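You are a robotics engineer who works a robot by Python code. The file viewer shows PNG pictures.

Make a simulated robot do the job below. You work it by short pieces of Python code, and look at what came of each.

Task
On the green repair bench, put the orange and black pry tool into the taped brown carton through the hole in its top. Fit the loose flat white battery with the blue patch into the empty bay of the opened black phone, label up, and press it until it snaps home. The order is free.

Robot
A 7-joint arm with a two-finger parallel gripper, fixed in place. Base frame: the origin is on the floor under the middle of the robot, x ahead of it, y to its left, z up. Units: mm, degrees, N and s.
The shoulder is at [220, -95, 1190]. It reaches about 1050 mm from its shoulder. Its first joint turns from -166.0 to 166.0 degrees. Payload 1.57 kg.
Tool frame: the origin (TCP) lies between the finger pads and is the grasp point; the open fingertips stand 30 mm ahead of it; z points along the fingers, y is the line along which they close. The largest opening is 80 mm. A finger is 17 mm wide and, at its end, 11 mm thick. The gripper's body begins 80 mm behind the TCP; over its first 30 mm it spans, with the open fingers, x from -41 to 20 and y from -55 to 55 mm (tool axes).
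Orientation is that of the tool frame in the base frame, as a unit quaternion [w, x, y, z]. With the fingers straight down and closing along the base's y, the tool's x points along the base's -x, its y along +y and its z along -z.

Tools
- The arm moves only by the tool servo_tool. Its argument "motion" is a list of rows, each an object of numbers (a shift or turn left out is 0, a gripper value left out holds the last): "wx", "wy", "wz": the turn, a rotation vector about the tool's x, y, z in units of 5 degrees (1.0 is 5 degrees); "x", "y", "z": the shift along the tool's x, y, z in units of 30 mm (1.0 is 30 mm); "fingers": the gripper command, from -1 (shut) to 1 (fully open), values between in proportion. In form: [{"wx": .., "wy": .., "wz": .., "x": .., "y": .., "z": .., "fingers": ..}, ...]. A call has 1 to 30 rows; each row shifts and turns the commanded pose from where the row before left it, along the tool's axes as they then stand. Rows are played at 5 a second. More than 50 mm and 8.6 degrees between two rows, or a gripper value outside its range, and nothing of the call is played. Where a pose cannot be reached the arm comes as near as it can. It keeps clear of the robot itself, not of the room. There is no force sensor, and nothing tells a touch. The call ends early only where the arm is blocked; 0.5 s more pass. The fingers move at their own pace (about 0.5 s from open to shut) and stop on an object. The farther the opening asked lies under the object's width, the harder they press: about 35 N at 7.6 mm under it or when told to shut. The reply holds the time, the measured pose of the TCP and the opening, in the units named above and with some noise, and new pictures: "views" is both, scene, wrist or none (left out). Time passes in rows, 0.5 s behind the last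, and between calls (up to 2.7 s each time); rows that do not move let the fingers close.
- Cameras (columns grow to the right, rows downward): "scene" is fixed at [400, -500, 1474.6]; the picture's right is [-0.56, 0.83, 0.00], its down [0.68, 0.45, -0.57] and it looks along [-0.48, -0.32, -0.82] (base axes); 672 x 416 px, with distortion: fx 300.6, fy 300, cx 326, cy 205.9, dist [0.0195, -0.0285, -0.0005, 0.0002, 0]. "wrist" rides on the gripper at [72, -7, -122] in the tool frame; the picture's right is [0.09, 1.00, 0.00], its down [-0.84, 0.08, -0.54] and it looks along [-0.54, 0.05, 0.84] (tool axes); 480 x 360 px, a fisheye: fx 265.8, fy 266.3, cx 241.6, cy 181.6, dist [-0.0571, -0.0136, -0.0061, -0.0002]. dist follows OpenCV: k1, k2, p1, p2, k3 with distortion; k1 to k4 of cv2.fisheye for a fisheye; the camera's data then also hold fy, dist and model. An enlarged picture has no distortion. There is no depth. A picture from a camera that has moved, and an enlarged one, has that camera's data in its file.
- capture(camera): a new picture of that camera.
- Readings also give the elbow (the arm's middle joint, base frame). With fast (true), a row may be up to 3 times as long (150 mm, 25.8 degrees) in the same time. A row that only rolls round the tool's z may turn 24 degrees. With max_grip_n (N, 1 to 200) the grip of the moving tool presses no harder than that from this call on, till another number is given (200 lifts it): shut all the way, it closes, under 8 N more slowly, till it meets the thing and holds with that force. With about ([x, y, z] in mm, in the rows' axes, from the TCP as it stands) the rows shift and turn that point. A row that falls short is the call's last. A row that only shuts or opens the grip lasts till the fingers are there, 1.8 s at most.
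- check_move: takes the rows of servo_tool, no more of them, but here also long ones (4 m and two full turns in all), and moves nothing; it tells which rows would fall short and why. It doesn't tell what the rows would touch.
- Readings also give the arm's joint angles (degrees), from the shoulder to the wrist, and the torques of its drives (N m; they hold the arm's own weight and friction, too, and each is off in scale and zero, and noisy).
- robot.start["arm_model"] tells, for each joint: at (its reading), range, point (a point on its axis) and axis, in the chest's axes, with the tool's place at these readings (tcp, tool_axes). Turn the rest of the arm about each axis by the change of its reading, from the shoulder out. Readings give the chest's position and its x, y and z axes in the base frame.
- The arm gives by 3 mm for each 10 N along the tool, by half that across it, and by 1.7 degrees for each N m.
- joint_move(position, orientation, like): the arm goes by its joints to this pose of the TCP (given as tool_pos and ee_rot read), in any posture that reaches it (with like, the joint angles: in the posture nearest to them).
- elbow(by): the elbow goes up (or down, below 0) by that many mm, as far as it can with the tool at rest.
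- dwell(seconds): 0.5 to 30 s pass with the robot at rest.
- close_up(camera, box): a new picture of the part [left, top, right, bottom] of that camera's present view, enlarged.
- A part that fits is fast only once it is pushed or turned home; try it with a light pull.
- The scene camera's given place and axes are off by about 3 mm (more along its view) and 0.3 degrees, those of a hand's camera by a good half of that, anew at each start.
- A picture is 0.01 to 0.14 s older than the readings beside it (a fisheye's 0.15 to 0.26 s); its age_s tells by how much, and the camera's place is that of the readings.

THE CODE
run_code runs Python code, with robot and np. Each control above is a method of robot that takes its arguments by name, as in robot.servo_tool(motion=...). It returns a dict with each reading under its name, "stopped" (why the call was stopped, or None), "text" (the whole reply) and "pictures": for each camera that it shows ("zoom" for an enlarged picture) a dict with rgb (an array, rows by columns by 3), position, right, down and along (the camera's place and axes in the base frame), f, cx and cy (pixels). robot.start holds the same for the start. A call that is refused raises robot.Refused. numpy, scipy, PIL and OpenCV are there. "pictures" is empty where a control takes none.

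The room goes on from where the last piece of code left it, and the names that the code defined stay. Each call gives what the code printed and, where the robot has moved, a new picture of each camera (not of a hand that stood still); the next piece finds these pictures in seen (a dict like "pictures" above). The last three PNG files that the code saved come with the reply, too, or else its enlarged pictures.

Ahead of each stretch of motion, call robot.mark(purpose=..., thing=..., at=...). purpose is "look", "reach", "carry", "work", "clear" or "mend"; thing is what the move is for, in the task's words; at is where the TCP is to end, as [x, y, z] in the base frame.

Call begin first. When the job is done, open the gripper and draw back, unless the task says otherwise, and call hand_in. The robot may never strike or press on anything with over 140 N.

Request:
begin()

```text
The code runs in /workdir/runs/start0.
clock: 0.0
tool_pos: [-151.0, -464.3, 1201.8]
ee_rot: [0.0, 0.001, 1.0, 0.001]
finger_gap: 80.0
joint angles: [9.5, -46.8, -94.8, 103.4, -75.7, 92.4, -120.3]
joint torques: [-1.48, 20.06, 7.81, -4.72, -0.1, 0.03, -0.44]
elbow: [-99.8, -81.7, 1483.3]
chest position: [220.9, -1.6, 1190.2]
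chest axes: [[1.0, 0.0, -0.0002], [0.0, 1.0, 0.001], [0.0002, -0.001, 1.0]]
at 0 s; pictures: scene, wrist
```

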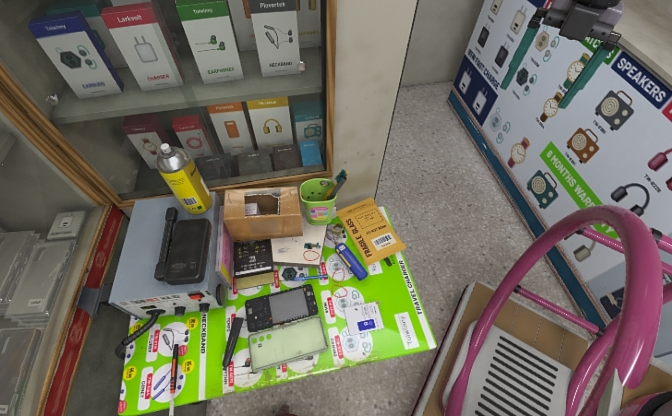

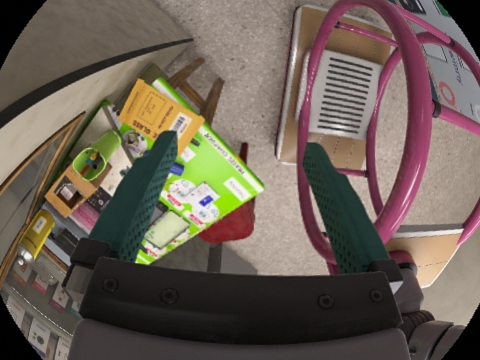

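```python
import cv2, json
from PIL import Image
print({k:(v if k!='pictures' else None) for k,v in robot.start.items()})
for c,p in robot.start['pictures'].items():
    print(c,{k:v for k,v in p.items() if k!='rgb'})
def save(p,n): Image.fromarray(p['rgb']).save(n)
Z={}
for n,b in dict(a=[110,170,440,416],b=[215,270,395,385],c=[210,170,350,260]).items():
    r=robot.close_up(camera='scene',box=b)
    Z[n]=r['pictures']['zoom']
    print(r['text'], {k:v for k,v in Z[n].items() if k!='rgb'},Z[n]['rgb'].shape)
```

```text
{'stopped': None, 'text': 'clock: 0.0\ntool_pos: [-151.0, -464.3, 1201.8]\nee_rot: [0.0, 0.001, 1.0, 0.001]\nfinger_gap: 80.0\njoint angles: [9.5, -46.8, -94.8, 103.4, -75.7, 92.4, -120.3]\njoint torques: [-1.48, 20.06, 7.81, -4.72, -0.1, 0.03, -0.44]\nelbow: [-99.8, -81.7, 1483.3]\nchest position: [220.9, -1.6, 1190.2]\nchest axes: [[1.0, 0.0, -0.0002], [0.0, 1.0, 0.001], [0.0002, -0.001, 1.0]]', 'clock': 0.0, 'tool_pos': [-151.0, -464.3, 1201.8], 'ee_rot': [0.0, 0.001, 1.0, 0.001], 'finger_gap': 80.0, 'joint angles': [9.5, -46.8, -94.8, 103.4, -75.7, 92.4, -120.3], 'joint torques': [-1.48, 20.06, 7.81, -4.72, -0.1, 0.03, -0.44], 'elbow': [-99.8, -81.7, 1483.3], 'chest position': [220.9, -1.6, 1190.2], 'chest axes': [[1.0, 0.0, -0.0002], [0.0, 1.0, 0.001], [0.0002, -0.001, 1.0]], 'pictures': None, 'arm_model': {'at': [9.53, -46.78, -94.77, 103.41, -75.67, 92.41, -120.32], 'range': [[-164.0, 164.0], [-84.0, 118.0], [-147.0, 147.0], [2.0, 147.0], [-164.0, 164.0], [-164.0, 164.0], [-172.0, 172.0]], 'point': [[-0.2, -94.0, -149.4], [-0.3, -93.8, 0.6], [-94.0, -78.0, 89.9], [-321.7, -80.6, 295.7], [-358.1, -205.2, 295.4], [-370.7, -460.7, 238.5], [-370.8, -460.8, 168.5]], 'axis': [[0.0002, -0.001, -1.0], [0.1655, 0.9862, -0.0009], [-0.7189, 0.1213, 0.6845],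 [0.659, -0.1943, 0.7266], [-0.0484, -0.975, -0.2168], [0.7468, -0.4389, -0.4997], [-0.0004, -0.0018, -1.0]], 'slides': [False, False, False, False, False, False, False], 'tcp': [-370.8, -461.1, 13.5], 'tool_axes': [[-1.0, 0.0011, 0.0004], [0.0011, 1.0, -0.0018], [-0.0004, -0.0018, -1.0]]}}
scene {'position': array([ 400. , -500. , 1474.6]), 'right': array([-0.555 ,  0.8318,  0.    ]), 'down': array([ 0.6816,  0.4548, -0.5733]), 'along': array([-0.4769, -0.3182, -0.8194]), 'f': 300.6, 'cx': 326.0, 'cy': 205.9, 'fy': 300.0, 'dist': array([ 0.0195, -0.0285, -0.0005,  0.0002,  0.    ]), 'model': 'radial', 'age_s': 0.049}
wrist {'position': array([-223. , -469.5, 1322.3]), 'right': array([-9.050e-02,  9.959e-01, -5.000e-04]), 'down': array([0.8366, 0.0762, 0.5423]), 'along': array([ 0.5402,  0.0487, -0.8401]), 'f': 265.8, 'cx': 241.6, 'cy': 181.6, 'fy': 266.3, 'dist': array([-0.0571, -0.0136, -0.0061, -0.0002]), 'model': 'fisheye', 'age_s': 0.23}
1.67 times; it has an f, cx and cy of its own {'position': array([ 400. , -500. , 1474.6]), 'right': array([-0.555 ,  0.8318,  0.    ]), 'down': array([ 0.6816,  0.4548, -0.5733]), 'along': array([-0.4769, -0.3182, -0.8194]), 'f': 502.2, 'cx': 423.3, 'cy': 59.9, 'age_s': 0.049} (416, 672, 3)
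3.61 times; it has an f, cx and cy of its own {'position': array([ 400. , -500. , 1474.6]), 'right': array([-0.555 ,  0.8318,  0.    ]), 'down': array([ 0.6816,  0.4548, -0.5733]), 'along': array([-0.4769, -0.3182, -0.8194]), 'f': 1086.1, 'cx': 411.6, 'cy': -231.7, 'age_s': 0.049} (416, 672, 3)
4.62 times; it has an f, cx and cy of its own {'position': array([ 400. , -500. , 1474.6]), 'right': array([-0.555 ,  0.8318,  0.    ]), 'down': array([ 0.6816,  0.4548, -0.5733]), 'along': array([-0.4769, -0.3182, -0.8194]), 'f': 1388.2, 'cx': 547.7, 'cy': 165.8, 'age_s': 0.049} (416, 672, 3)
at 0 s; pictures: 002_zoom.png, 003_zoom.png, 004_zoom.png
```

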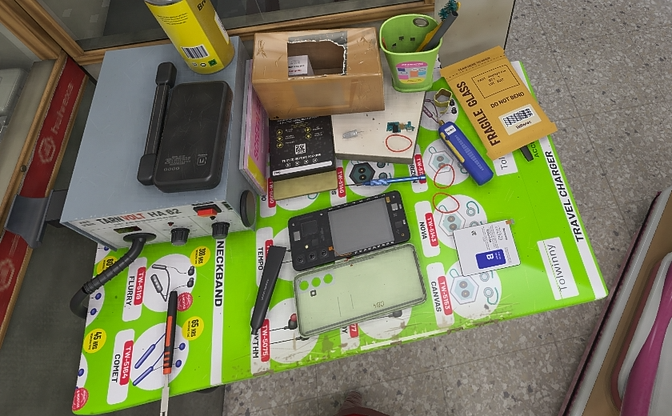

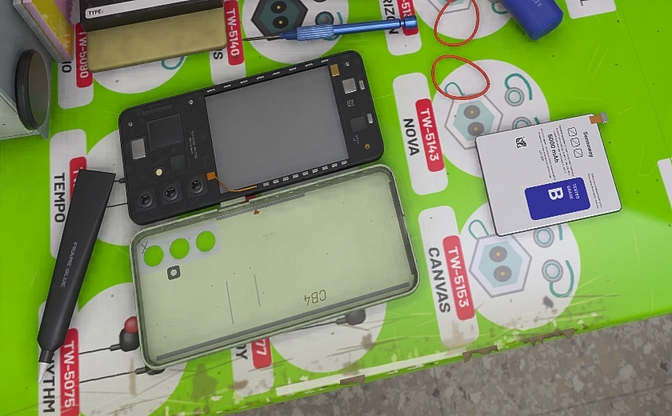

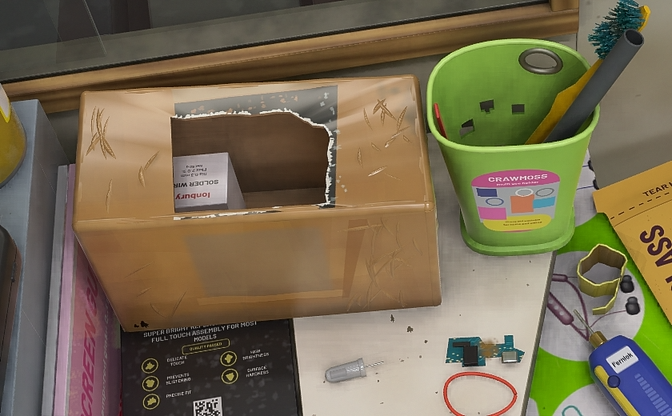

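```python
for n,b in dict(t=[125,335,225,416],ph=[236,278,332,338],ba=[328,292,400,338]).items():
    r=robot.close_up(camera='scene',box=b)
    Z[n]=r['pictures']['zoom']
    print(r['text'], {k:v for k,v in Z[n].items() if k in('f','cx','cy')},Z[n]['rgb'].shape)
```

```text
4.99 times; it has an f, cx and cy of its own {'f': 1498.5, 'cx': 1092.4, 'cy': -643.4} (416, 672, 3)
6.94 times; it has an f, cx and cy of its own {'f': 2085.4, 'cx': 626.6, 'cy': -500.4} (416, 672, 3)
9.05 times; it has an f, cx and cy of its own {'f': 2720.7, 'cx': -7.5, 'cy': -779.5} (416, 672, 3)
at 0 s; pictures: 005_zoom.png, 006_zoom.png, 007_zoom.png
```

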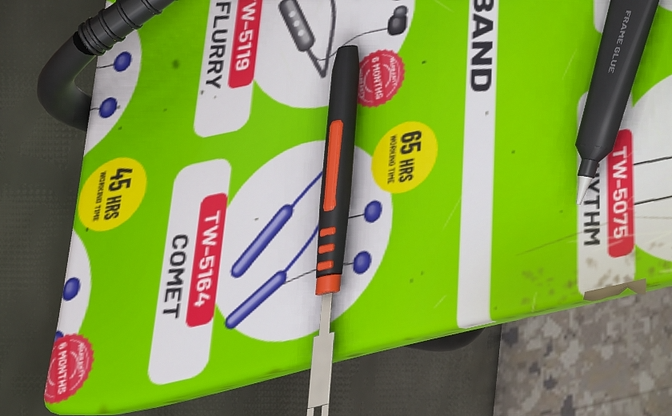

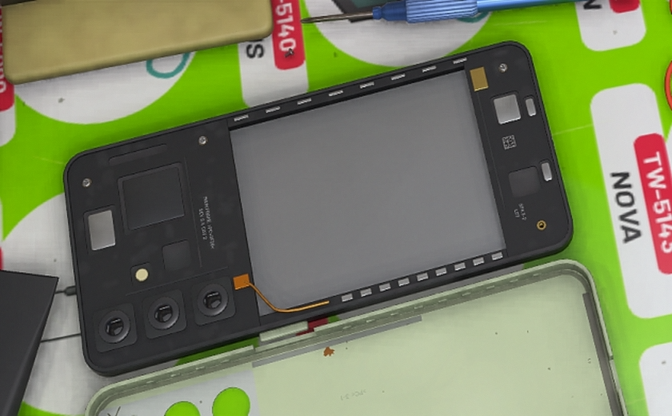

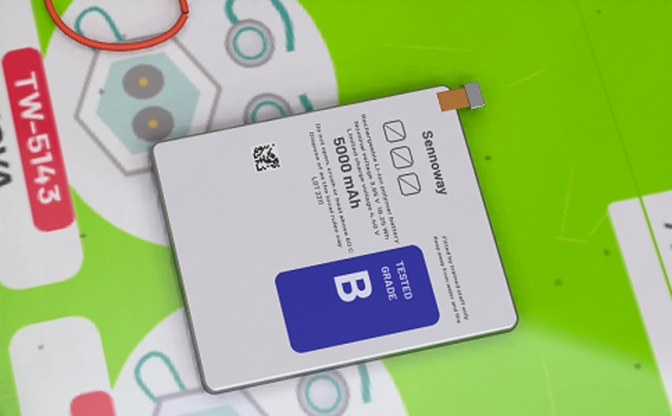

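```python
for n,b in dict(w1=[140,130,280,250],w2=[30,100,170,220],w3=[100,170,220,275]).items():
    r=robot.close_up(camera='wrist',box=b)
    Z[n]=r['pictures']['zoom']
    print(r['text'], {k:v for k,v in Z[n].items() if k!='rgb'},Z[n]['rgb'].shape)
```

```text
3.18 times; it has an f, cx and cy of its own {'position': array([-223. , -469.5, 1322.3]), 'right': array([-9.050e-02,  9.959e-01, -5.000e-04]), 'down': array([0.8366, 0.0762, 0.5423]), 'along': array([ 0.5402,  0.0487, -0.8401]), 'f': 844.8, 'cx': 353.3, 'cy': 209.4, 'age_s': 0.23} (480, 480, 3)
1.97 times; it has an f, cx and cy of its own {'position': array([-223. , -469.5, 1322.3]), 'right': array([-9.050e-02,  9.959e-01, -5.000e-04]), 'down': array([0.8366, 0.0762, 0.5423]), 'along': array([ 0.5402,  0.0487, -0.8401]), 'f': 524.2, 'cx': 625.6, 'cy': 306.7, 'age_s': 0.23} (480, 480, 3)
3.22 times; it has an f, cx and cy of its own {'position': array([-223. , -469.5, 1322.3]), 'right': array([-9.050e-02,  9.959e-01, -5.000e-04]), 'down': array([0.8366, 0.0762, 0.5423]), 'along': array([ 0.5402,  0.0487, -0.8401]), 'f': 855.1, 'cx': 549.4, 'cy': 80.0, 'age_s': 0.23} (480, 480, 3)
at 0 s; pictures: 008_zoom.png, 009_zoom.png, 010_zoom.png
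```

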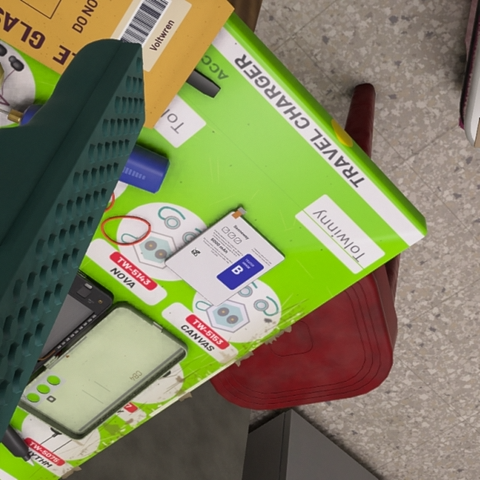

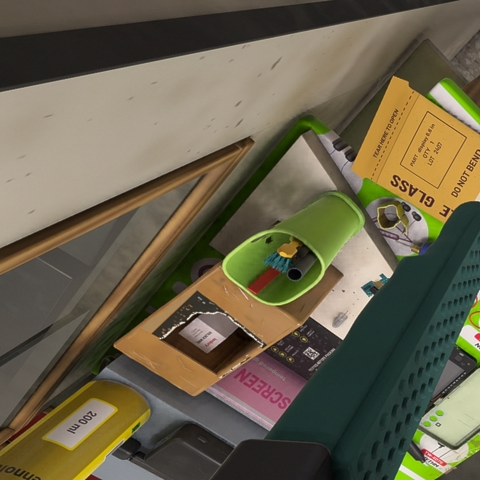

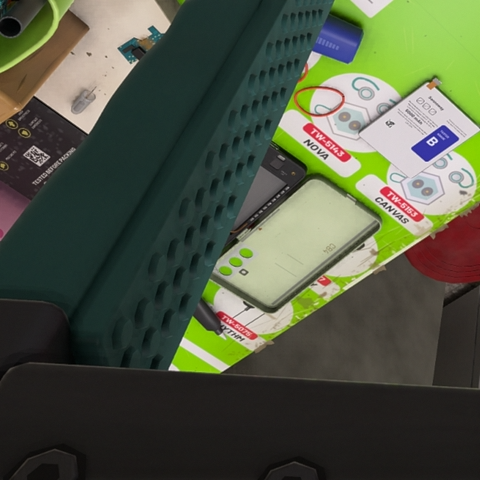

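```python
for n,b in dict(wb=[178,178,228,228],wc=[38,160,118,240]).items():
    r=robot.close_up(camera='wrist',box=b)
    Z[n]=r['pictures']['zoom']
    print(r['text'], {k:v for k,v in Z[n].items() if k in('f','cx','cy')},Z[n]['rgb'].shape)
def ray(p,u,v):
    if p.get('model')=='fisheye':
        K=np.array([[p['f'],0,p['cx']],[0,p['fy'],p['cy']],[0,0,1]])
        x,y=cv2.fisheye.undistortPoints(np.array([[[u,v]]],float),K,np.array(p['dist'],float))[0,0]
    elif p.get('model')=='radial':
        K=np.array([[p['f'],0,p['cx']],[0,p['fy'],p['cy']],[0,0,1]])
        x,y=cv2.undistortPoints(np.array([[[u,v]]],float),K,np.array(p['dist'],float))[0,0]
    else:
        x,y=(u-p['cx'])/p['f'],(v-p['cy'])/p['f']
    d=x*np.array(p['right'])+y*np.array(p['down'])+np.array(p['along'])
    return np.array(p['position'],float),d/np.linalg.norm(d)
def onz(p,u,v,z):
    o,d=ray(p,u,v); return o+d*(z-o[2])/d[2]
def tri(*obs):
    A=np.zeros((3,3));b=np.zeros(3);R=[ray(*o) for o in obs]
    for o,d in R:
        M=np.eye(3)-np.outer(d,d);A+=M;b+=M@o
    X=np.linalg.solve(A,b)
    return X,[round(float(np.linalg.norm(np.cross(X-o,d))),2) for o,d in R]
def proj(p,X):
    X=np.atleast_2d(np.array(X,float))-np.array(p['position'])
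    c=np.stack([X@np.array(p['right']),X@np.array(p['down']),X@np.array(p['along'])],1)
    if p.get('model')=='fisheye':
        r=np.hypot(c[:,0],c[:,1]);th=np.arctan2(r,c[:,2]);k=p['dist']
        td=th*(1+k[0]*th**2+k[1]*th**4+k[2]*th**6+k[3]*th**8)
        return np.stack([p['f']*td*c[:,0]/r+p['cx'],p['fy']*td*c[:,1]/r+p['cy']],1)
    if p.get('model')=='radial':
        K=np.array([[p['f'],0,p['cx']],[0,p['fy'],p['cy']],[0,0,1]])
        return cv2.projectPoints(c,np.zeros(3),np.zeros(3),K,np.array(p['dist'],float))[0][:,0]
    return np.stack([p['f']*c[:,0]/c[:,2]+p['cx'],p['f']*c[:,1]/c[:,2]+p['cy']],1)
np.set_printoptions(precision=2,suppress=True)
```

```text
6.74 times; it has an f, cx and cy of its own {'f': 1790.6, 'cx': 507.6, 'cy': 90.6} (480, 480, 3)
3.24 times; it has an f, cx and cy of its own {'f': 861.5, 'cx': 920.0, 'cy': 155.3} (480, 480, 3)
at 0 s; pictures: 011_zoom.png, 012_zoom.png
```

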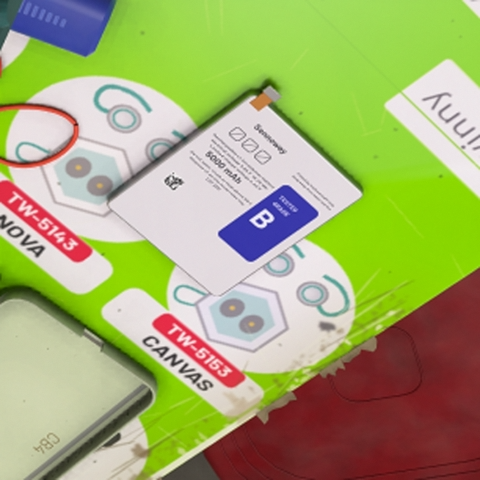

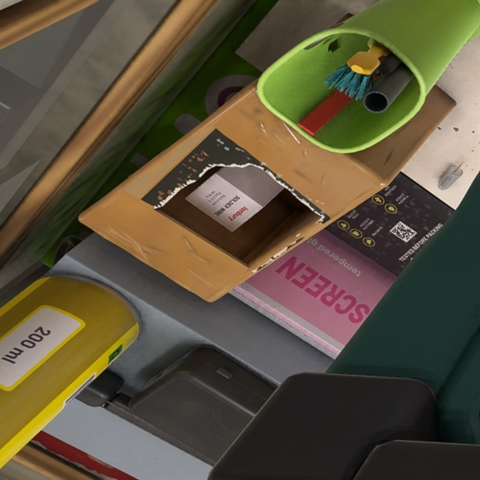

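```python
pairs={'b_TL':((151,142),(107,200)),'b_BL':((206,393),(213,296)),'b_BR':((520,326),(364,194)),'b_tab':((453,99),(260,101)),'B':((353,287),(261,218)),'qr':((266,158),(174,181)),
'gnd1':((143,82),(None,None))}
for k,(a,b) in pairs.items():
    if b[0] is None: continue
    print(k,tri((Z['ba'],*a),(Z['wb'],*b)))
print('canvas eye1',tri((Z['b'],(502),(257)),(Z['wb'],232,309)), tri((Z['b'],(505),(274)),(Z['wb'],251,321)))
cp={'c_backL':((82,91),(78,218)),'c_frontL':((74,222),(211,302)),'h_backL':((171,117),(155,208)),'h_frontL':((175,214),(252,270)),'h_frontR':((333,205),(329,220)),'tape_BL':((175,103),(141,198)),'tape_BR':((338,86),(216,129)),'c_frontR':((433,205),(388,182))}
for k,(a,b) in cp.items():
    print(k,tri((Z['c'],*a),(Z['wc'],*b)))
```

```text
b_TL (array([ 203.3 , -584.59,  759.82]), [2.99, 2.99])
b_BL (array([ 247.71, -542.27,  760.05]), [4.13, 4.13])
b_BR (array([ 191.1 , -484.59,  760.47]), [3.51, 3.51])
b_tab (array([ 150.7 , -525.26,  761.6 ]), [3.58, 3.58])
B (array([ 206.04, -523.98,  760.79]), [3.69, 3.69])
qr (array([ 190.73, -557.95,  761.33]), [3.34, 3.34])
canvas eye1 (array([ 255.63, -534.22,  757.97]), [4.75, 4.75]) (array([ 262.63, -527.22,  756.41]), [4.15, 4.15])
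c_backL (array([ 153.57, -968.81,  884.22]), [2.64, 2.64])
c_frontL (array([ 217.95, -909.35,  886.39]), [1.62, 1.62])
h_backL (array([ 140.35, -916.27,  885.02]), [2.72, 2.72])
h_frontL (array([ 185.88, -871.19,  886.58]), [2.48, 2.48])
h_frontR (array([ 137.83, -807.8 ,  887.97]), [2.8, 2.8])
tape_BL (array([ 132.37, -920.68,  885.84]), [3.01, 3.01])
tape_BR (array([  75.4 , -854.97,  887.19]), [3.44, 3.44])
c_frontR (array([ 107.92, -767.07,  883.86]), [2.41, 2.41])
at 0 s; pictures: none, as the robot has not moved
```

```python
def topdown(p,c,ang,w,h,z,s):
    a=np.radians(ang);ex=np.array([np.cos(a),np.sin(a),0]);ey=np.array([np.sin(a),-np.cos(a),0])
    U,V=np.meshgrid((np.arange(int(w*s))-int(w*s)/2)/s,(np.arange(int(h*s))-int(h*s)/2)/s)
    X=np.array([c[0],c[1],z])+U[...,None]*ex+V[...,None]*ey
    uv=proj(p,X.reshape(-1,3)).reshape(U.shape+(2,)).astype(np.float32)
    img=cv2.remap(p['rgb'],uv[...,0],uv[...,1],cv2.INTER_CUBIC)
    back=lambda u,v: np.array([c[0],c[1],z])+(u-int(w*s)/2)/s*ex+(v-int(h*s)/2)/s*ey
    return img,back
img,bk=topdown(Z['a'],(250,-720),90,800,700,758,1.3)
for x in range(-100,601,100):
    v=int((x-250)*1.3+img.shape[0]/2); cv2.line(img,(0,v),(img.shape[1],v),(255,255,255),1); cv2.putText(img,'x%d'%x,(2,v-2),0,0.5,(255,255,0),1)
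for y in range(-1100,-300,100):
    u=int((y+720)*1.3+img.shape[1]/2); cv2.line(img,(u,0),(u,img.shape[0]),(255,255,255),1); cv2.putText(img,'y%d'%y,(u+2,12),0,0.5,(255,255,0),1)
Image.fromarray(img).save('top.png')
for k,uv in dict(bayTL=(230,128),bayTR=(469,68),bayBR=(505,249),bayBL=(259,313),phTL=(62,157),phTR=(527,37),phBR=(577,247),phBL=(88,381)).items():
    print(k,onz(Z['ph'],*uv,764))
for k,uv in dict(end=(347,46),collar=(326,293),bl=(318,415),l=(322,180),r=(351,180)).items():
    print(k,onz(Z['t'],*uv,763))
```

```text
bayTL [ 281.13 -743.05  764.  ]
bayTR [ 218.52 -687.25  764.  ]
bayBR [ 261.68 -640.86  764.  ]
bayBL [ 322.87 -695.83  764.  ]
phTL [ 320.58 -784.23  764.  ]
phTR [ 198.13 -676.87  764.  ]
phBR [ 247.87 -621.33  764.  ]
phBL [ 369.56 -728.1   764.  ]
end [ 474.07 -843.42  763.  ]
collar [ 540.72 -777.61  763.  ]
bl [ 569.33 -748.08  763.  ]
l [ 514.77 -811.09  763.  ]
r [ 508.03 -800.99  763.  ]
at 0 s; pictures: top.png
```

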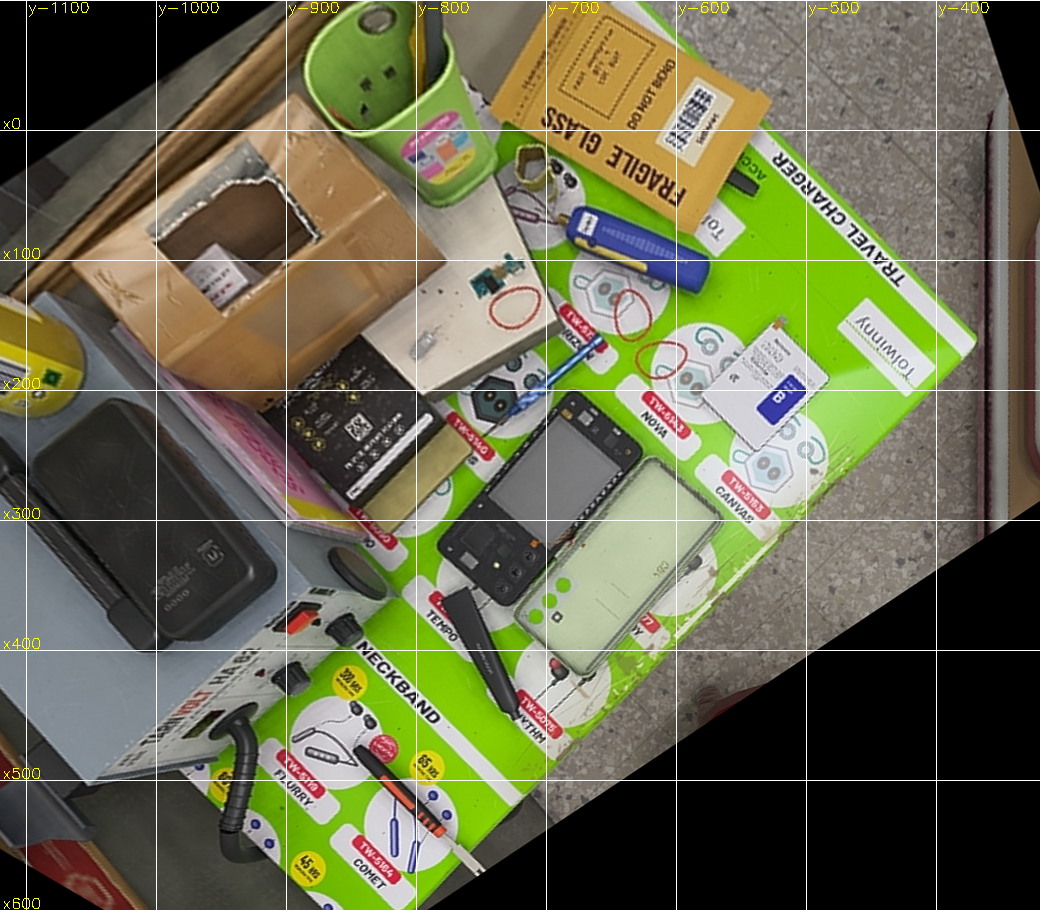

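```python
r=robot.close_up(camera='scene',box=[480,0,672,120]);Z['g']=r['pictures']['zoom']
r=robot.close_up(camera='scene',box=[222,180,304,232]);Z['h']=r['pictures']['zoom']
r=robot.close_up(camera='scene',box=[100,130,260,345]);Z['st']=r['pictures']['zoom']
for top,uv in (((217.95,-909.35),(123,332)),((107.92,-767.07),(441,305))):
    best=min(((np.linalg.norm(onz(Z['c'],*uv,z)[:2]-np.array(top)),z) for z in np.arange(750,880,0.5)))
    print(best)
print('ionbury',tri((Z['c'],205,196),(Z['wc'],236,218)), tri((Z['c'],228,153),(Z['wc'],216,173)))
```

```text
(np.float64(3.60053809398222), np.float64(770.5))
(np.float64(1.154565526591348), np.float64(776.5))
ionbury (array([ 159.62, -882.57,  865.43]), [5.59, 5.59]) (array([ 129.62, -892.69,  858.47]), [3.21, 3.21])
at 0 s; pictures: 013_zoom.png, 014_zoom.png, 015_zoom.png
```

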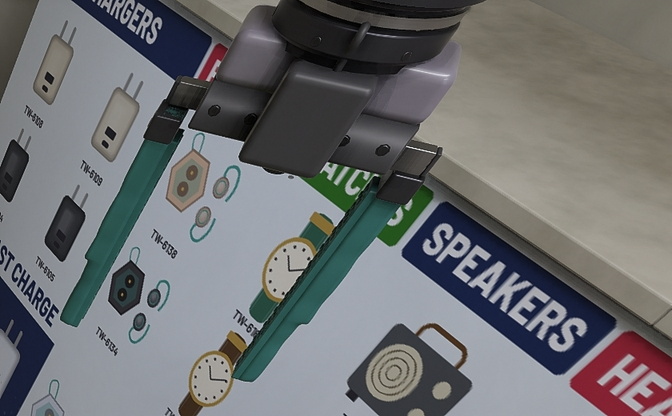

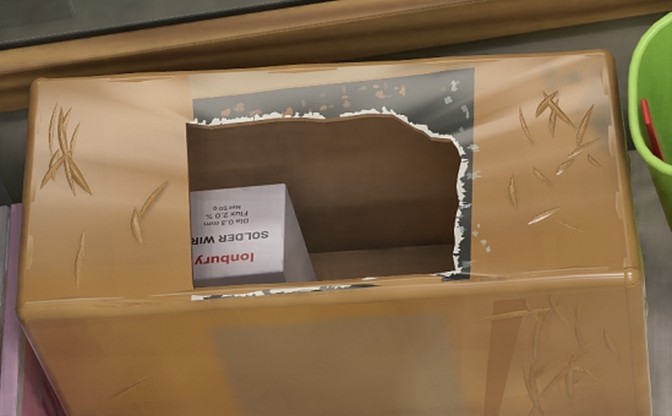

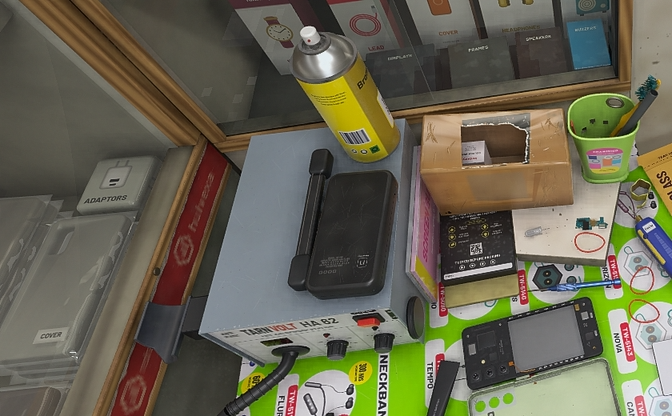

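```python
S0=robot.start['pictures']['scene'];W0=robot.start['pictures']['wrist']
a=cv2.resize(S0['rgb'][180:416,400:672],None,fx=3,fy=3,interpolation=cv2.INTER_CUBIC)
b=cv2.resize(W0['rgb'][0:300,260:480],None,fx=3,fy=3,interpolation=cv2.INTER_CUBIC)
Image.fromarray(a).save('a.png');Image.fromarray(b).save('b.png')
```

```text
at 0 s; pictures: a.png, b.png
```

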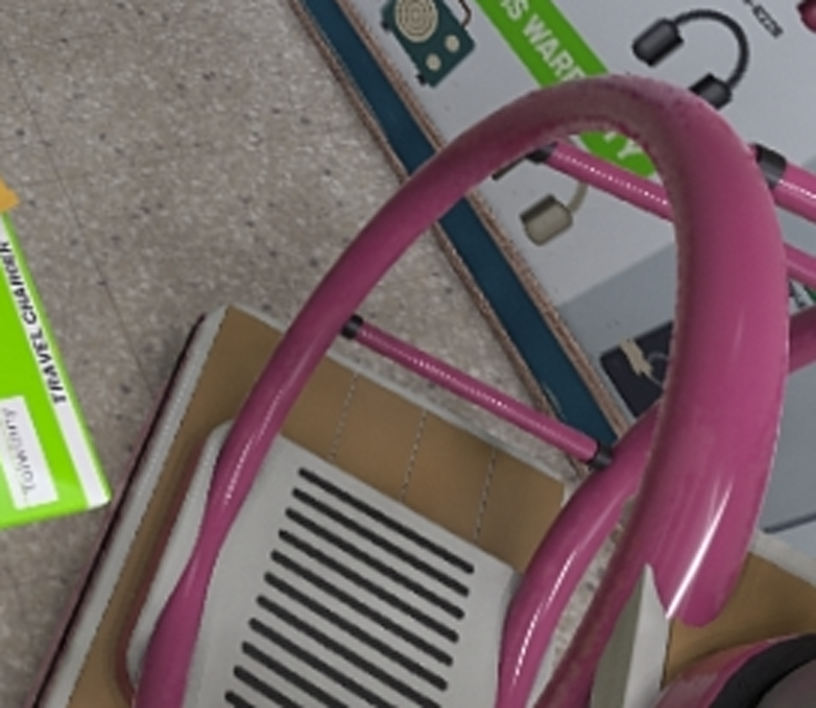

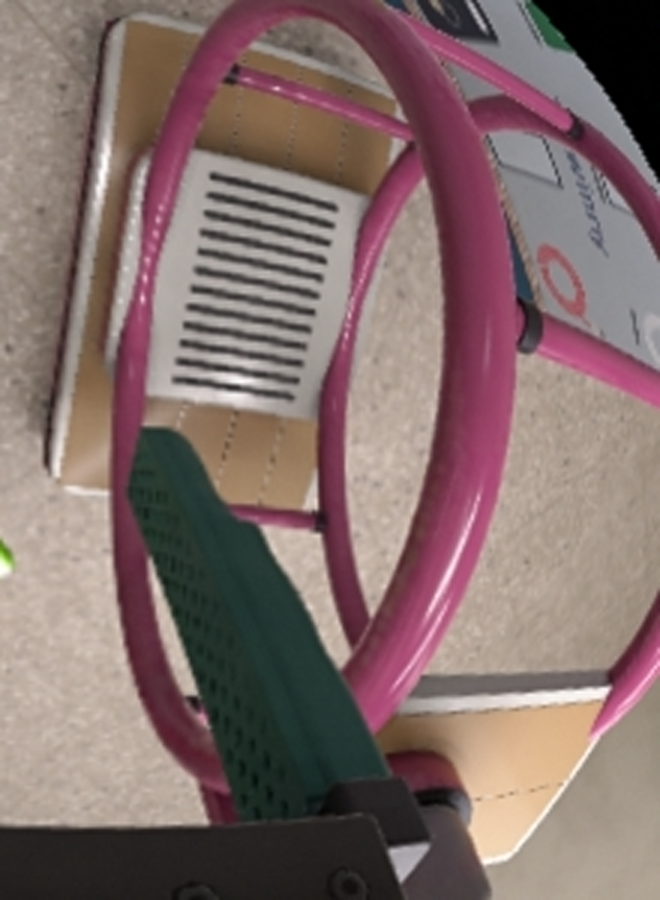

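```python
from scipy.spatial.transform import Rotation as Rot, Slerp
def q2R(q): return Rot.from_quat([q[1],q[2],q[3],q[0]]).as_matrix()
def R2q(R):
    x,y,z,w=Rot.from_matrix(R).as_quat(); return [w,x,y,z]
def Rdown(xdeg,pitch=0):
    a=np.radians(xdeg);x=np.array([np.cos(a),np.sin(a),0]);z=np.array([0,0,-1.]);y=np.cross(z,x)
    return np.stack([x,y,z],1)@Rot.from_euler('y',pitch,degrees=True).as_matrix()
cmd={'p':np.array(robot.start['tool_pos'],float),'R':q2R(robot.start['ee_rot']),'g':1.0}
def rows_from(poses,p0=None,R0=None):
    p=cmd['p'] if p0 is None else p0;R=cmd['R'] if R0 is None else R0;rows=[]
    for P,Q,g in poses:
        t=R.T@(P-p)/30;w=Rot.from_matrix(R.T@Q).as_rotvec(degrees=True)/5
        row=dict(x=float(t[0]),y=float(t[1]),z=float(t[2]),wx=float(w[0]),wy=float(w[1]),wz=float(w[2]))
        if g is not None: row['fingers']=float(g)
        rows.append(row);p,R=P,Q
    return rows
def path(way,vmax=40,wmax=7,g=None,blend=30,n=None):
    # way: list of (pos,R); rounded corners, eased speed
    P=[cmd['p']]+[np.array(w[0],float) for w in way];Rs=[cmd['R']]+[w[1] for w in way]
    seg=[max(np.linalg.norm(P[i+1]-P[i])/vmax,np.degrees(Rot.from_matrix(Rs[i].T@Rs[i+1]).magnitude())/wmax,1e-3) for i in range(len(way))]
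    s=np.concatenate([[0],np.cumsum(seg)]);L=s[-1]
    N=n or max(1,int(np.ceil(L+(1.5 if L>1.5 else 0.0))))
    e=min(0.5,1.5/N);t=np.arange(1,N+1)/N;v=1/(1-e)
    u=np.where(t<e,v*t*t/(2*e),np.where(t>1-e,1-v*(1-t)**2/(2*e),v*(t-e/2)))*L
    sl=Slerp(s,Rot.from_matrix(np.array(Rs)));Pa=np.array(P)
    f=lambda x: np.array([np.interp(x,s,Pa[:,k]) for k in range(3)])
    out=[]
    for i,x in enumerate(u):
        x=min(max(x,0),L);h=min(blend/vmax,x,L-x)
        pos=np.mean([f(x+d) for d in np.linspace(-h,h,9)],0)
        gg=None if g is None else (g if not callable(g) else g((i+1)/N))
        out.append((pos,sl(x).as_matrix(),gg))
    return out
LOG=[]
def go(poses,views='both',**kw):
    rows=rows_from(poses);r=None
    for i in range(0,len(rows),30):
        r=robot.servo_tool(motion=rows[i:i+30],views=views if i+30>=len(rows) else 'none',**kw)
        if r['stopped']: break
    cmd['p'],cmd['R']=poses[-1][0].copy(),poses[-1][1].copy()
    return rep(r)
def rep(r):
    p=np.array(r['tool_pos']);R=q2R(r['ee_rot'])
    print('t',r['clock'],'stopped',r['stopped'],'pos',p,'err',p-cmd['p'],'rot err',Rot.from_matrix(R@cmd['R'].T).as_rotvec(degrees=True),'gap',r['finger_gap'])
    print('  q',r['joint angles'],'tau',r['joint torques'],'elbow',r['elbow'])
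    LOG.append(r);return r
seq=[(np.array([197,-535,880.]),Rdown(134.4),None),(np.array([197,-535,790.]),Rdown(134.4),None),(np.array([271,-692,795.]),Rdown(138.3),None),(np.array([271,-692,900.]),Rdown(138.3),None),(np.array([510,-808,900.]),Rdown(44.6),None),(np.array([510,-808,785.]),Rdown(44.6),None),(np.array([510,-808,980.]),Rdown(44.6),None),(np.array([140,-860,980.]),Rdown(127.7),None)]
print(robot.check_move(motion=rows_from(seq))['text'])
```

```text
would fall short: row 6 (row 6: joint 2, 3 at its end (1 is at the shoulder); short by 14.0 mm and 0.0 degrees; another posture of the arm reaches the last pose)
at 0 s; pictures: scene, wrist
```

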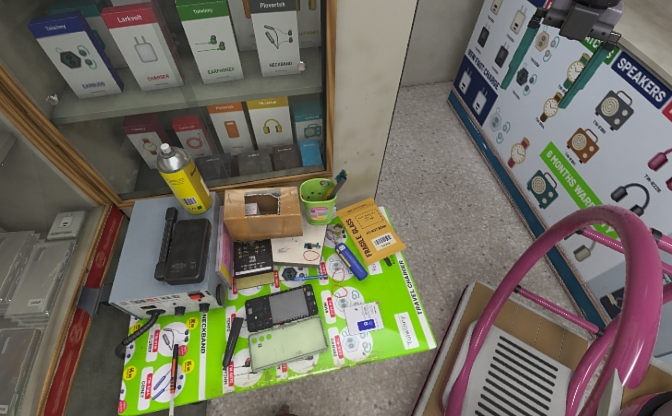

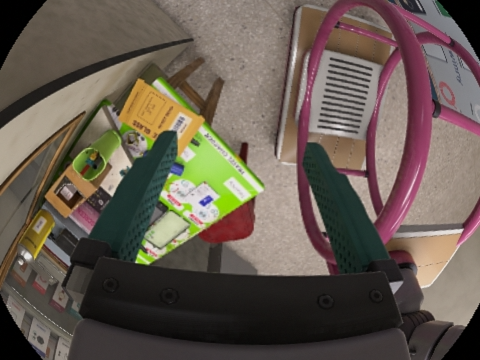

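```python
base=seq[:4]
def chk(s): 
    t=robot.check_move(motion=rows_from(s))['text']; return t
A=lambda *a: np.array(a,float)
print('z of pitch+30', Rdown(224.6,30)[:,2])
for xd,pt,xc,pc in ((224.6,40,127.7,-10),(224.6,25,127.7,-25),(224.6,0,127.7,-45),(44.6,-30,-52.3,20),(44.6,-15,-52.3,35),(224.6,0,307.7,45)):
    R1=Rdown(xd,pt);R2=Rdown(xc,pc)
    tip=A(532,-786,762)
    s=base+[(tip-R1[:,2]*30+A(0,0,110),R1,None),(tip-R1[:,2]*27,R1,None),(tip-R1[:,2]*30+A(0,0,200),R1,None),(A(150,-860,1020),R2,None),(A(145,-860,890),R2,None)]
    print(xd,pt,xc,pc,chk(s))
```

```text
z of pitch+30 [-0.36 -0.35 -0.87]
224.6 40 127.7 -10 would fall short: row 6 (row 6: joint 2, 3 at its end (1 is at the shoulder); short by 12.0 mm and 0.0 degrees; another posture of the arm reaches the last pose)
224.6 25 127.7 -25 every row is in reach
224.6 0 127.7 -45 every row is in reach
44.6 -30 -52.3 20 every row is in reach
44.6 -15 -52.3 35 every row is in reach
224.6 0 307.7 45 would fall short: row 8, 9 (row 8: joint 7 at its end (1 is at the shoulder); short by 56.0 mm and 13.0 degrees; another posture of the arm reaches the last pose)
at 0 s; pictures: scene, wrist
```

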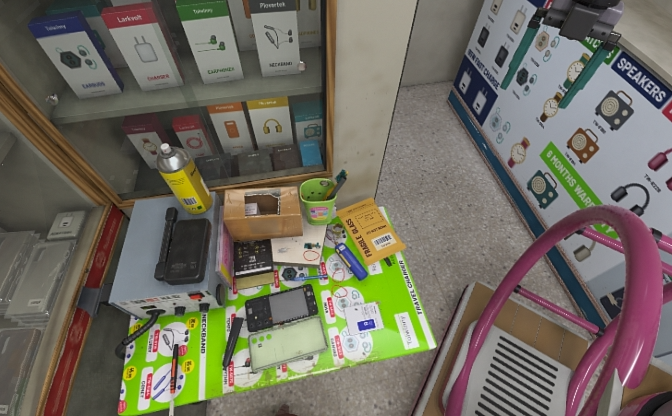

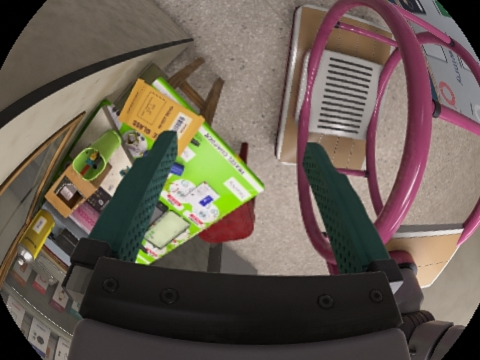

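```python
robot.mark(purpose='reach',thing='white battery',at=[197,-535,787])
r=go(path([(A(160,-527,935),Rdown(137)),(A(197,-535,860),Rdown(134.4))],vmax=42))
```

```text
t 4.0 stopped None pos [ 196.3 -534.   860.2] err [-0.7  1.   0.2] rot err [-0.15 -0.06  0.06] gap 80.0
  q [-39.1, -70.8, -120.9, 125.5, -108.3, 63.2, 8.1] tau [-1.9, 24.14, 8.44, 1.6, -0.16, 0.11, -0.41] elbow [-80.8, -384.5, 1314.4]
at 4 s; pictures: scene, wrist
```

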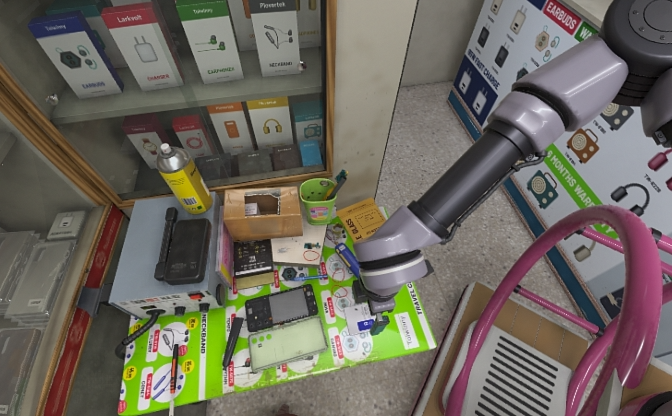

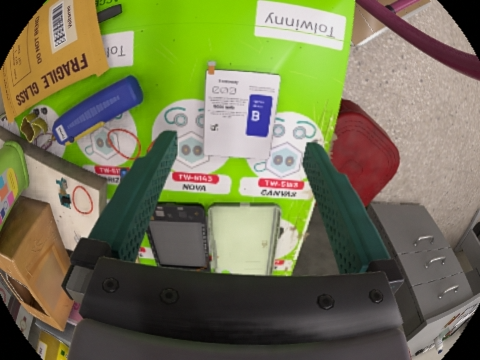

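```python
def cu(cam,box,name=None):
    r=robot.close_up(camera=cam,box=box);p=r['pictures']['zoom'];p['tool_pos']=r.get('tool_pos');p['ee_rot']=r.get('ee_rot')
    if name: Z[name]=p
    return p
W1=seen['wrist']
cu('wrist',[185,55,300,170],'b1');cu('wrist',[130,180,290,280],'p1');cu('wrist',[120,20,360,220],'all1')
for k in ('b1','p1','all1'): print({a:b for a,b in Z[k].items() if a!='rgb'})
print({a:b for a,b in W1.items() if a!='rgb'})
```

```text
{'position': array([ 141. , -486.3,  981.1]), 'right': array([0.65, 0.76, 0.  ]), 'down': array([ 0.64, -0.54,  0.54]), 'along': array([ 0.42, -0.35, -0.84]), 'f': 975.6, 'cx': 236.0, 'cy': 522.4, 'age_s': 0.209, 'tool_pos': None, 'ee_rot': None}
{'position': array([ 141. , -486.3,  981.1]), 'right': array([0.65, 0.76, 0.  ]), 'down': array([ 0.64, -0.54,  0.54]), 'along': array([ 0.42, -0.35, -0.84]), 'f': 708.5, 'cx': 341.3, 'cy': 91.8, 'age_s': 0.209, 'tool_pos': None, 'ee_rot': None}
{'position': array([ 141. , -486.3,  981.1]), 'right': array([0.65, 0.76, 0.  ]), 'down': array([ 0.64, -0.54,  0.54]), 'along': array([ 0.42, -0.35, -0.84]), 'f': 398.2, 'cx': 243.9, 'cy': 369.9, 'age_s': 0.209, 'tool_pos': None, 'ee_rot': None}
{'position': array([ 141. , -486.3,  981.1]), 'right': array([0.65, 0.76, 0.  ]), 'down': array([ 0.64, -0.54,  0.54]), 'along': array([ 0.42, -0.35, -0.84]), 'f': 265.8, 'cx': 241.6, 'cy': 181.6, 'fy': 266.3, 'dist': array([-0.06, -0.01, -0.01, -0.  ]), 'model': 'fisheye', 'age_s': 0.209}
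at 4 s; pictures: 027_zoom.png, 028_zoom.png, 029_zoom.png
```

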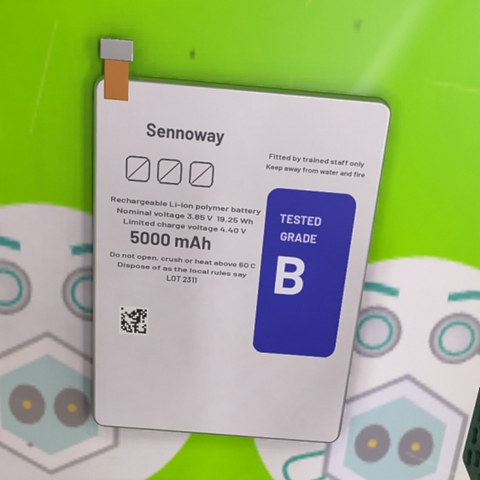

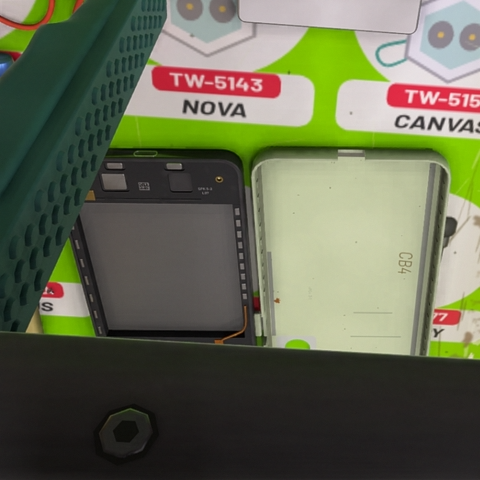

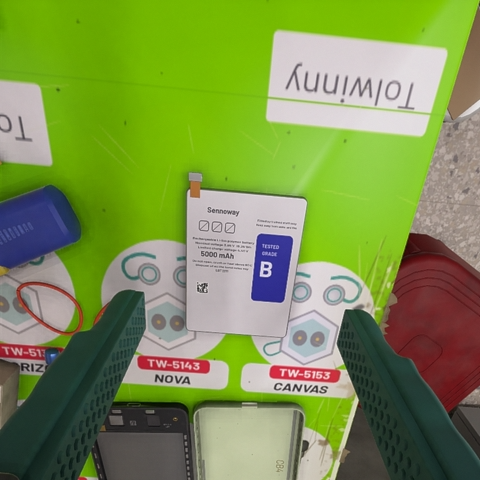

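```python
sift=cv2.SIFT_create(nfeatures=4000,contrastThreshold=0.02)
def match(p1,p2,c,w,h,z,s=4,maxd=20):
    i1,b1=topdown(p1,c,45,w,h,z,s);i2,b2=topdown(p2,c,45,w,h,z,s)
    g1,g2=[cv2.cvtColor(i,cv2.COLOR_RGB2GRAY) for i in (i1,i2)]
    k1,d1=sift.detectAndCompute(g1,None);k2,d2=sift.detectAndCompute(g2,None)
    out=[]
    for m,n in cv2.BFMatcher().knnMatch(d1,d2,k=2):
        if m.distance<0.75*n.distance:
            X1=b1(*k1[m.queryIdx].pt);X2=b2(*k2[m.trainIdx].pt)
            if np.linalg.norm(X1-X2)<maxd: out.append((proj(p1,X1)[0],proj(p2,X2)[0]))
    return out
def inbat(X):
    d=X[:2]-A(197,-535);return abs(d@A(0.714,0.7))<29 and abs(d@A(-0.7,0.714))<38
for n1,n2 in (('all1','b'),('all1','w1'),('b1','ba'),('b1','wb'),('wb','ba')):
    M=match(Z[n1],Z[n2],(210,-560),260,260,758)
    T=[tri((Z[n1],*a),(Z[n2],*b)) for a,b in M]
    B=np.array([[*t[0],t[1][0]] for t in T if inbat(t[0])]);O=np.array([[*t[0],t[1][0]] for t in T if not inbat(t[0])])
    print(n1,n2,len(B),np.median(B,0) if len(B) else None,len(O),np.median(O,0),np.percentile(O[:,2],[25,75]))
img,bk=topdown(Z['b1'],(197,-535),44.4,110,110,760,8);Image.fromarray(img).save('a.png')
cu('wrist',[150,125,190,165],'f1');cu('wrist',[290,132,330,172],'f2')
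```

```text
all1 b 100 [ 186.78 -531.71  763.55    2.24] 268 [ 231.18 -570.98  759.84    2.12] [758.84 760.95]
all1 w1 49 [ 186.41 -530.24  760.3     1.11] 263 [ 249.14 -568.46  754.53    0.58] [749.71 756.15]
b1 ba 144 [ 185.97 -528.34  763.28    2.32] 68 [ 182.28 -562.9   760.68    2.27] [760.4  761.18]
b1 wb 73 [ 186.11 -528.59  760.84    1.02] 39 [ 220.89 -549.47  755.85    0.85] [754.56 756.71]
wb ba 93 [ 184.37 -528.94  761.47    3.39] 108 [ 210.8  -600.63  757.35    3.4 ] [757.25 757.43]
at 4 s; pictures: a.png
```

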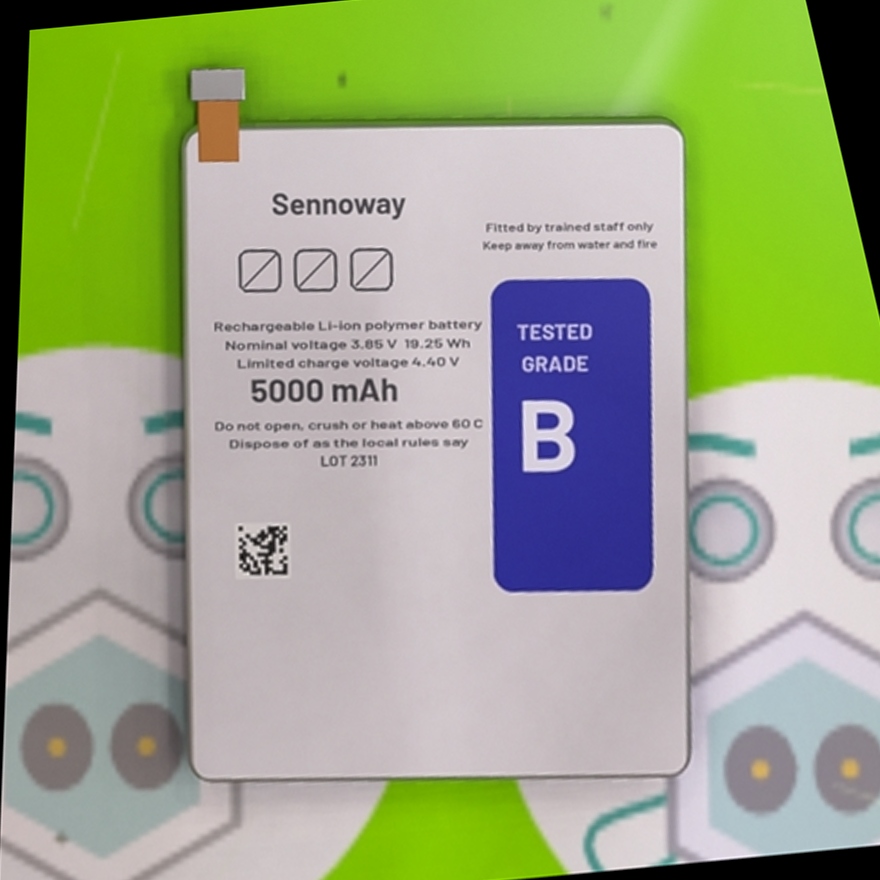

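```python
a=np.hstack([Z['f1']['rgb'],Z['f2']['rgb']]);Image.fromarray(cv2.resize(a,None,fx=1.4,fy=1.4,interpolation=cv2.INTER_CUBIC)).save('a.png')
r=LOG[-1];Pt=np.array(r['tool_pos']);Rt=q2R(r['ee_rot'])
print('cam in tool',Rt.T@(W1['position']-Pt),[ (Rt.T@W1[k]).round(4).tolist() for k in('right','down','along')])
for n,sg in (('f1',-1),('f2',1)):
    print(n,{k:Z[n][k] for k in('f','cx','cy')})
    for x,y in ((8.5,40),(8.5,51),(-8.5,40),(0,40)):
        print('  ',x,y,(proj(Z[n],Pt+Rt@A(x,sg*y,30))[0]+A(480*(sg>0),0))*1.4)
```

```text
cam in tool [  72.46   -6.19 -121.08] [[0.093, 0.9957, -0.0015], [-0.8372, 0.0774, -0.5414], [-0.5391, 0.0516, 0.8408]]
f1 {'f': 1790.6, 'cx': 747.1, 'cy': 500.5}
   8.5 40 [420.74 216.38]
   8.5 51 [246.04 201.25]
   -8.5 40 [431.19 453.85]
   0 40 [426.11 338.43]
f2 {'f': 1790.6, 'cx': -241.6, 'cy': 449.7}
   8.5 40 [942.73 252.13]
   8.5 51 [1107.58  266.41]
   -8.5 40 [887.57 478.28]
   0 40 [914.4  368.28]
at 4 s; pictures: a.png
```

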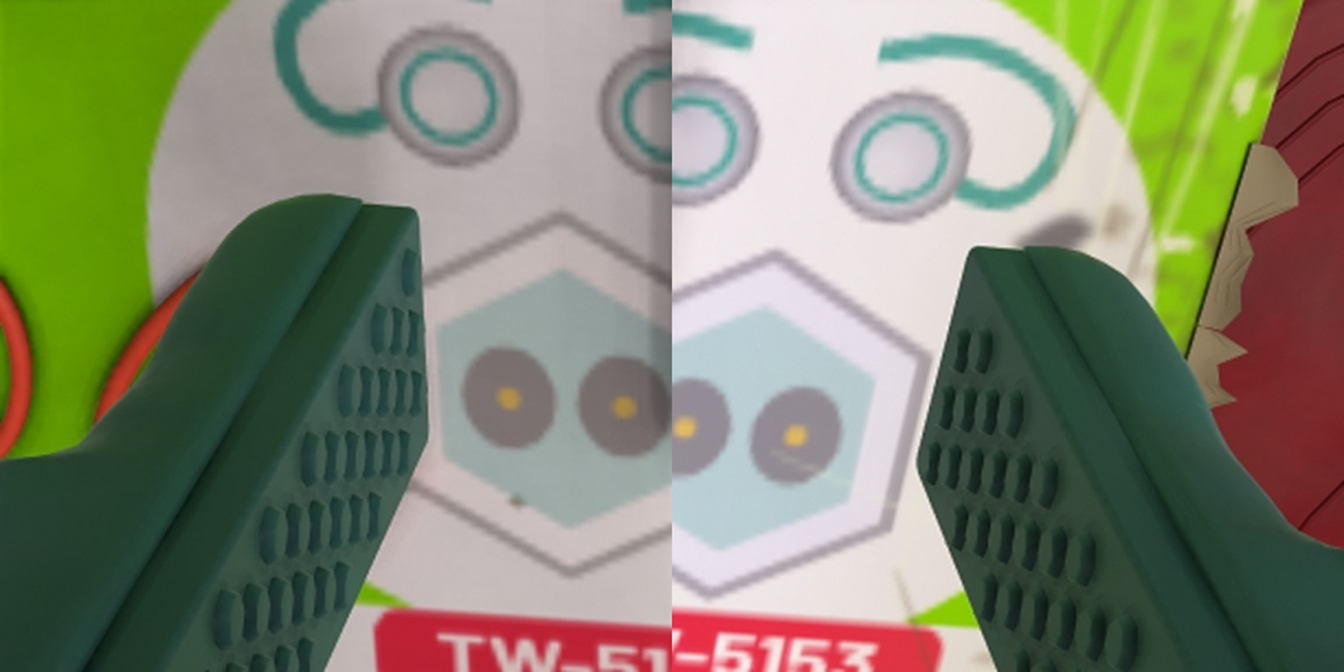

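```python
cb=bk(437,451);print(cb)
r=go(path([(A(cb[0]+0.3,cb[1]-0.3,802),Rdown(134.9))],vmax=25))
W2=seen['wrist'] if False else r['pictures']['wrist']
cu('wrist',[165,75,315,225],'b2');cu('wrist',[100,20,380,280],'all2')
```

```text
[ 197.69 -536.24  760.  ]
t 5.2 stopped None pos [ 198.1 -536.3  802.8] err [0.11 0.24 0.8 ] rot err [0.04 0.11 0.07] gap 80.0
  q [-41.8, -76.3, -126.4, 122.4, -114.4, 60.9, 11.2] tau [-1.08, 25.45, 8.07, 3.27, -0.19, -0.05, -0.34] elbow [-74.4, -405.3, 1266.7]
at 5 s; pictures: scene, wrist, 033_zoom.png, 034_zoom.png
```

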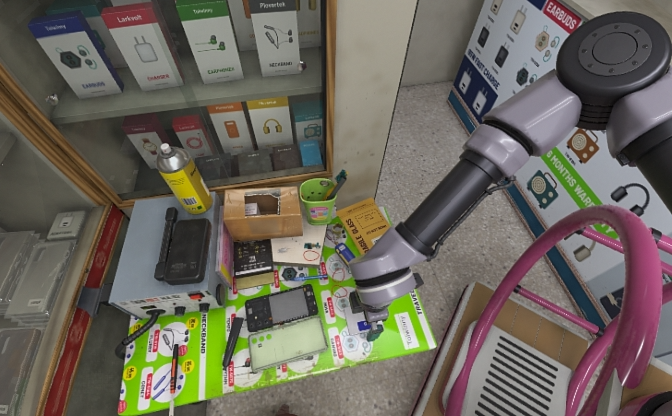

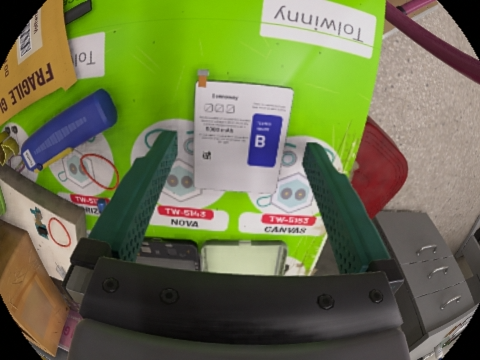

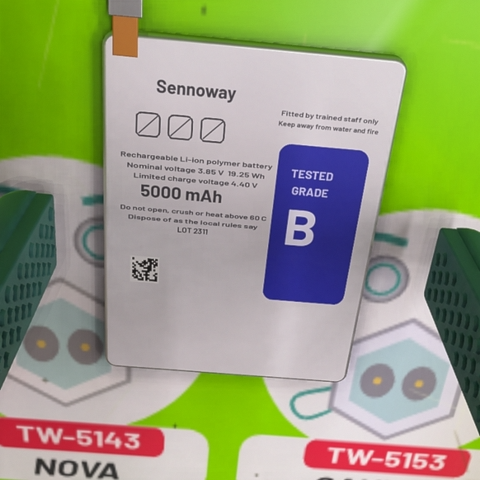

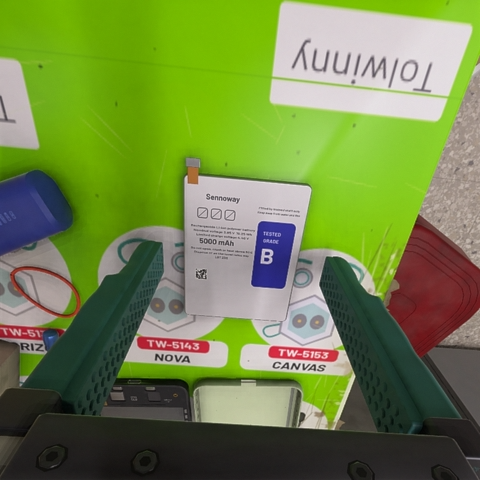

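```python
for i in range(4):
    r=robot.capture(camera='wrist');p=r['pictures']['wrist']
    print([k for k in r.keys()], p['position'],p['along'].tolist())
print(r['text'])
print(Z['b2']['position'],Z['all2']['position'],W2['position'],LOG[-1]['tool_pos'],LOG[-1]['ee_rot'])
```

```text
['stopped', 'text', 'taken', 'pictures'] [ 142.  -488.1  923.3] [0.4164, -0.3464, -0.8406]
['stopped', 'text', 'taken', 'pictures'] [ 142.  -488.1  923.3] [0.4164, -0.3464, -0.8406]
['stopped', 'text', 'taken', 'pictures'] [ 142.  -488.1  923.3] [0.4164, -0.3464, -0.8406]
['stopped', 'text', 'taken', 'pictures'] [ 142.  -488.1  923.3] [0.4164, -0.3464, -0.8406]
taken
[ 142.  -488.1  923.3] [ 142.  -488.1  923.3] [ 142.  -488.1  923.3] [198.1, -536.3, 802.8] [-0.001, 0.383, 0.924, 0.0]
at 5 s; pictures: none, as the robot has not moved
```

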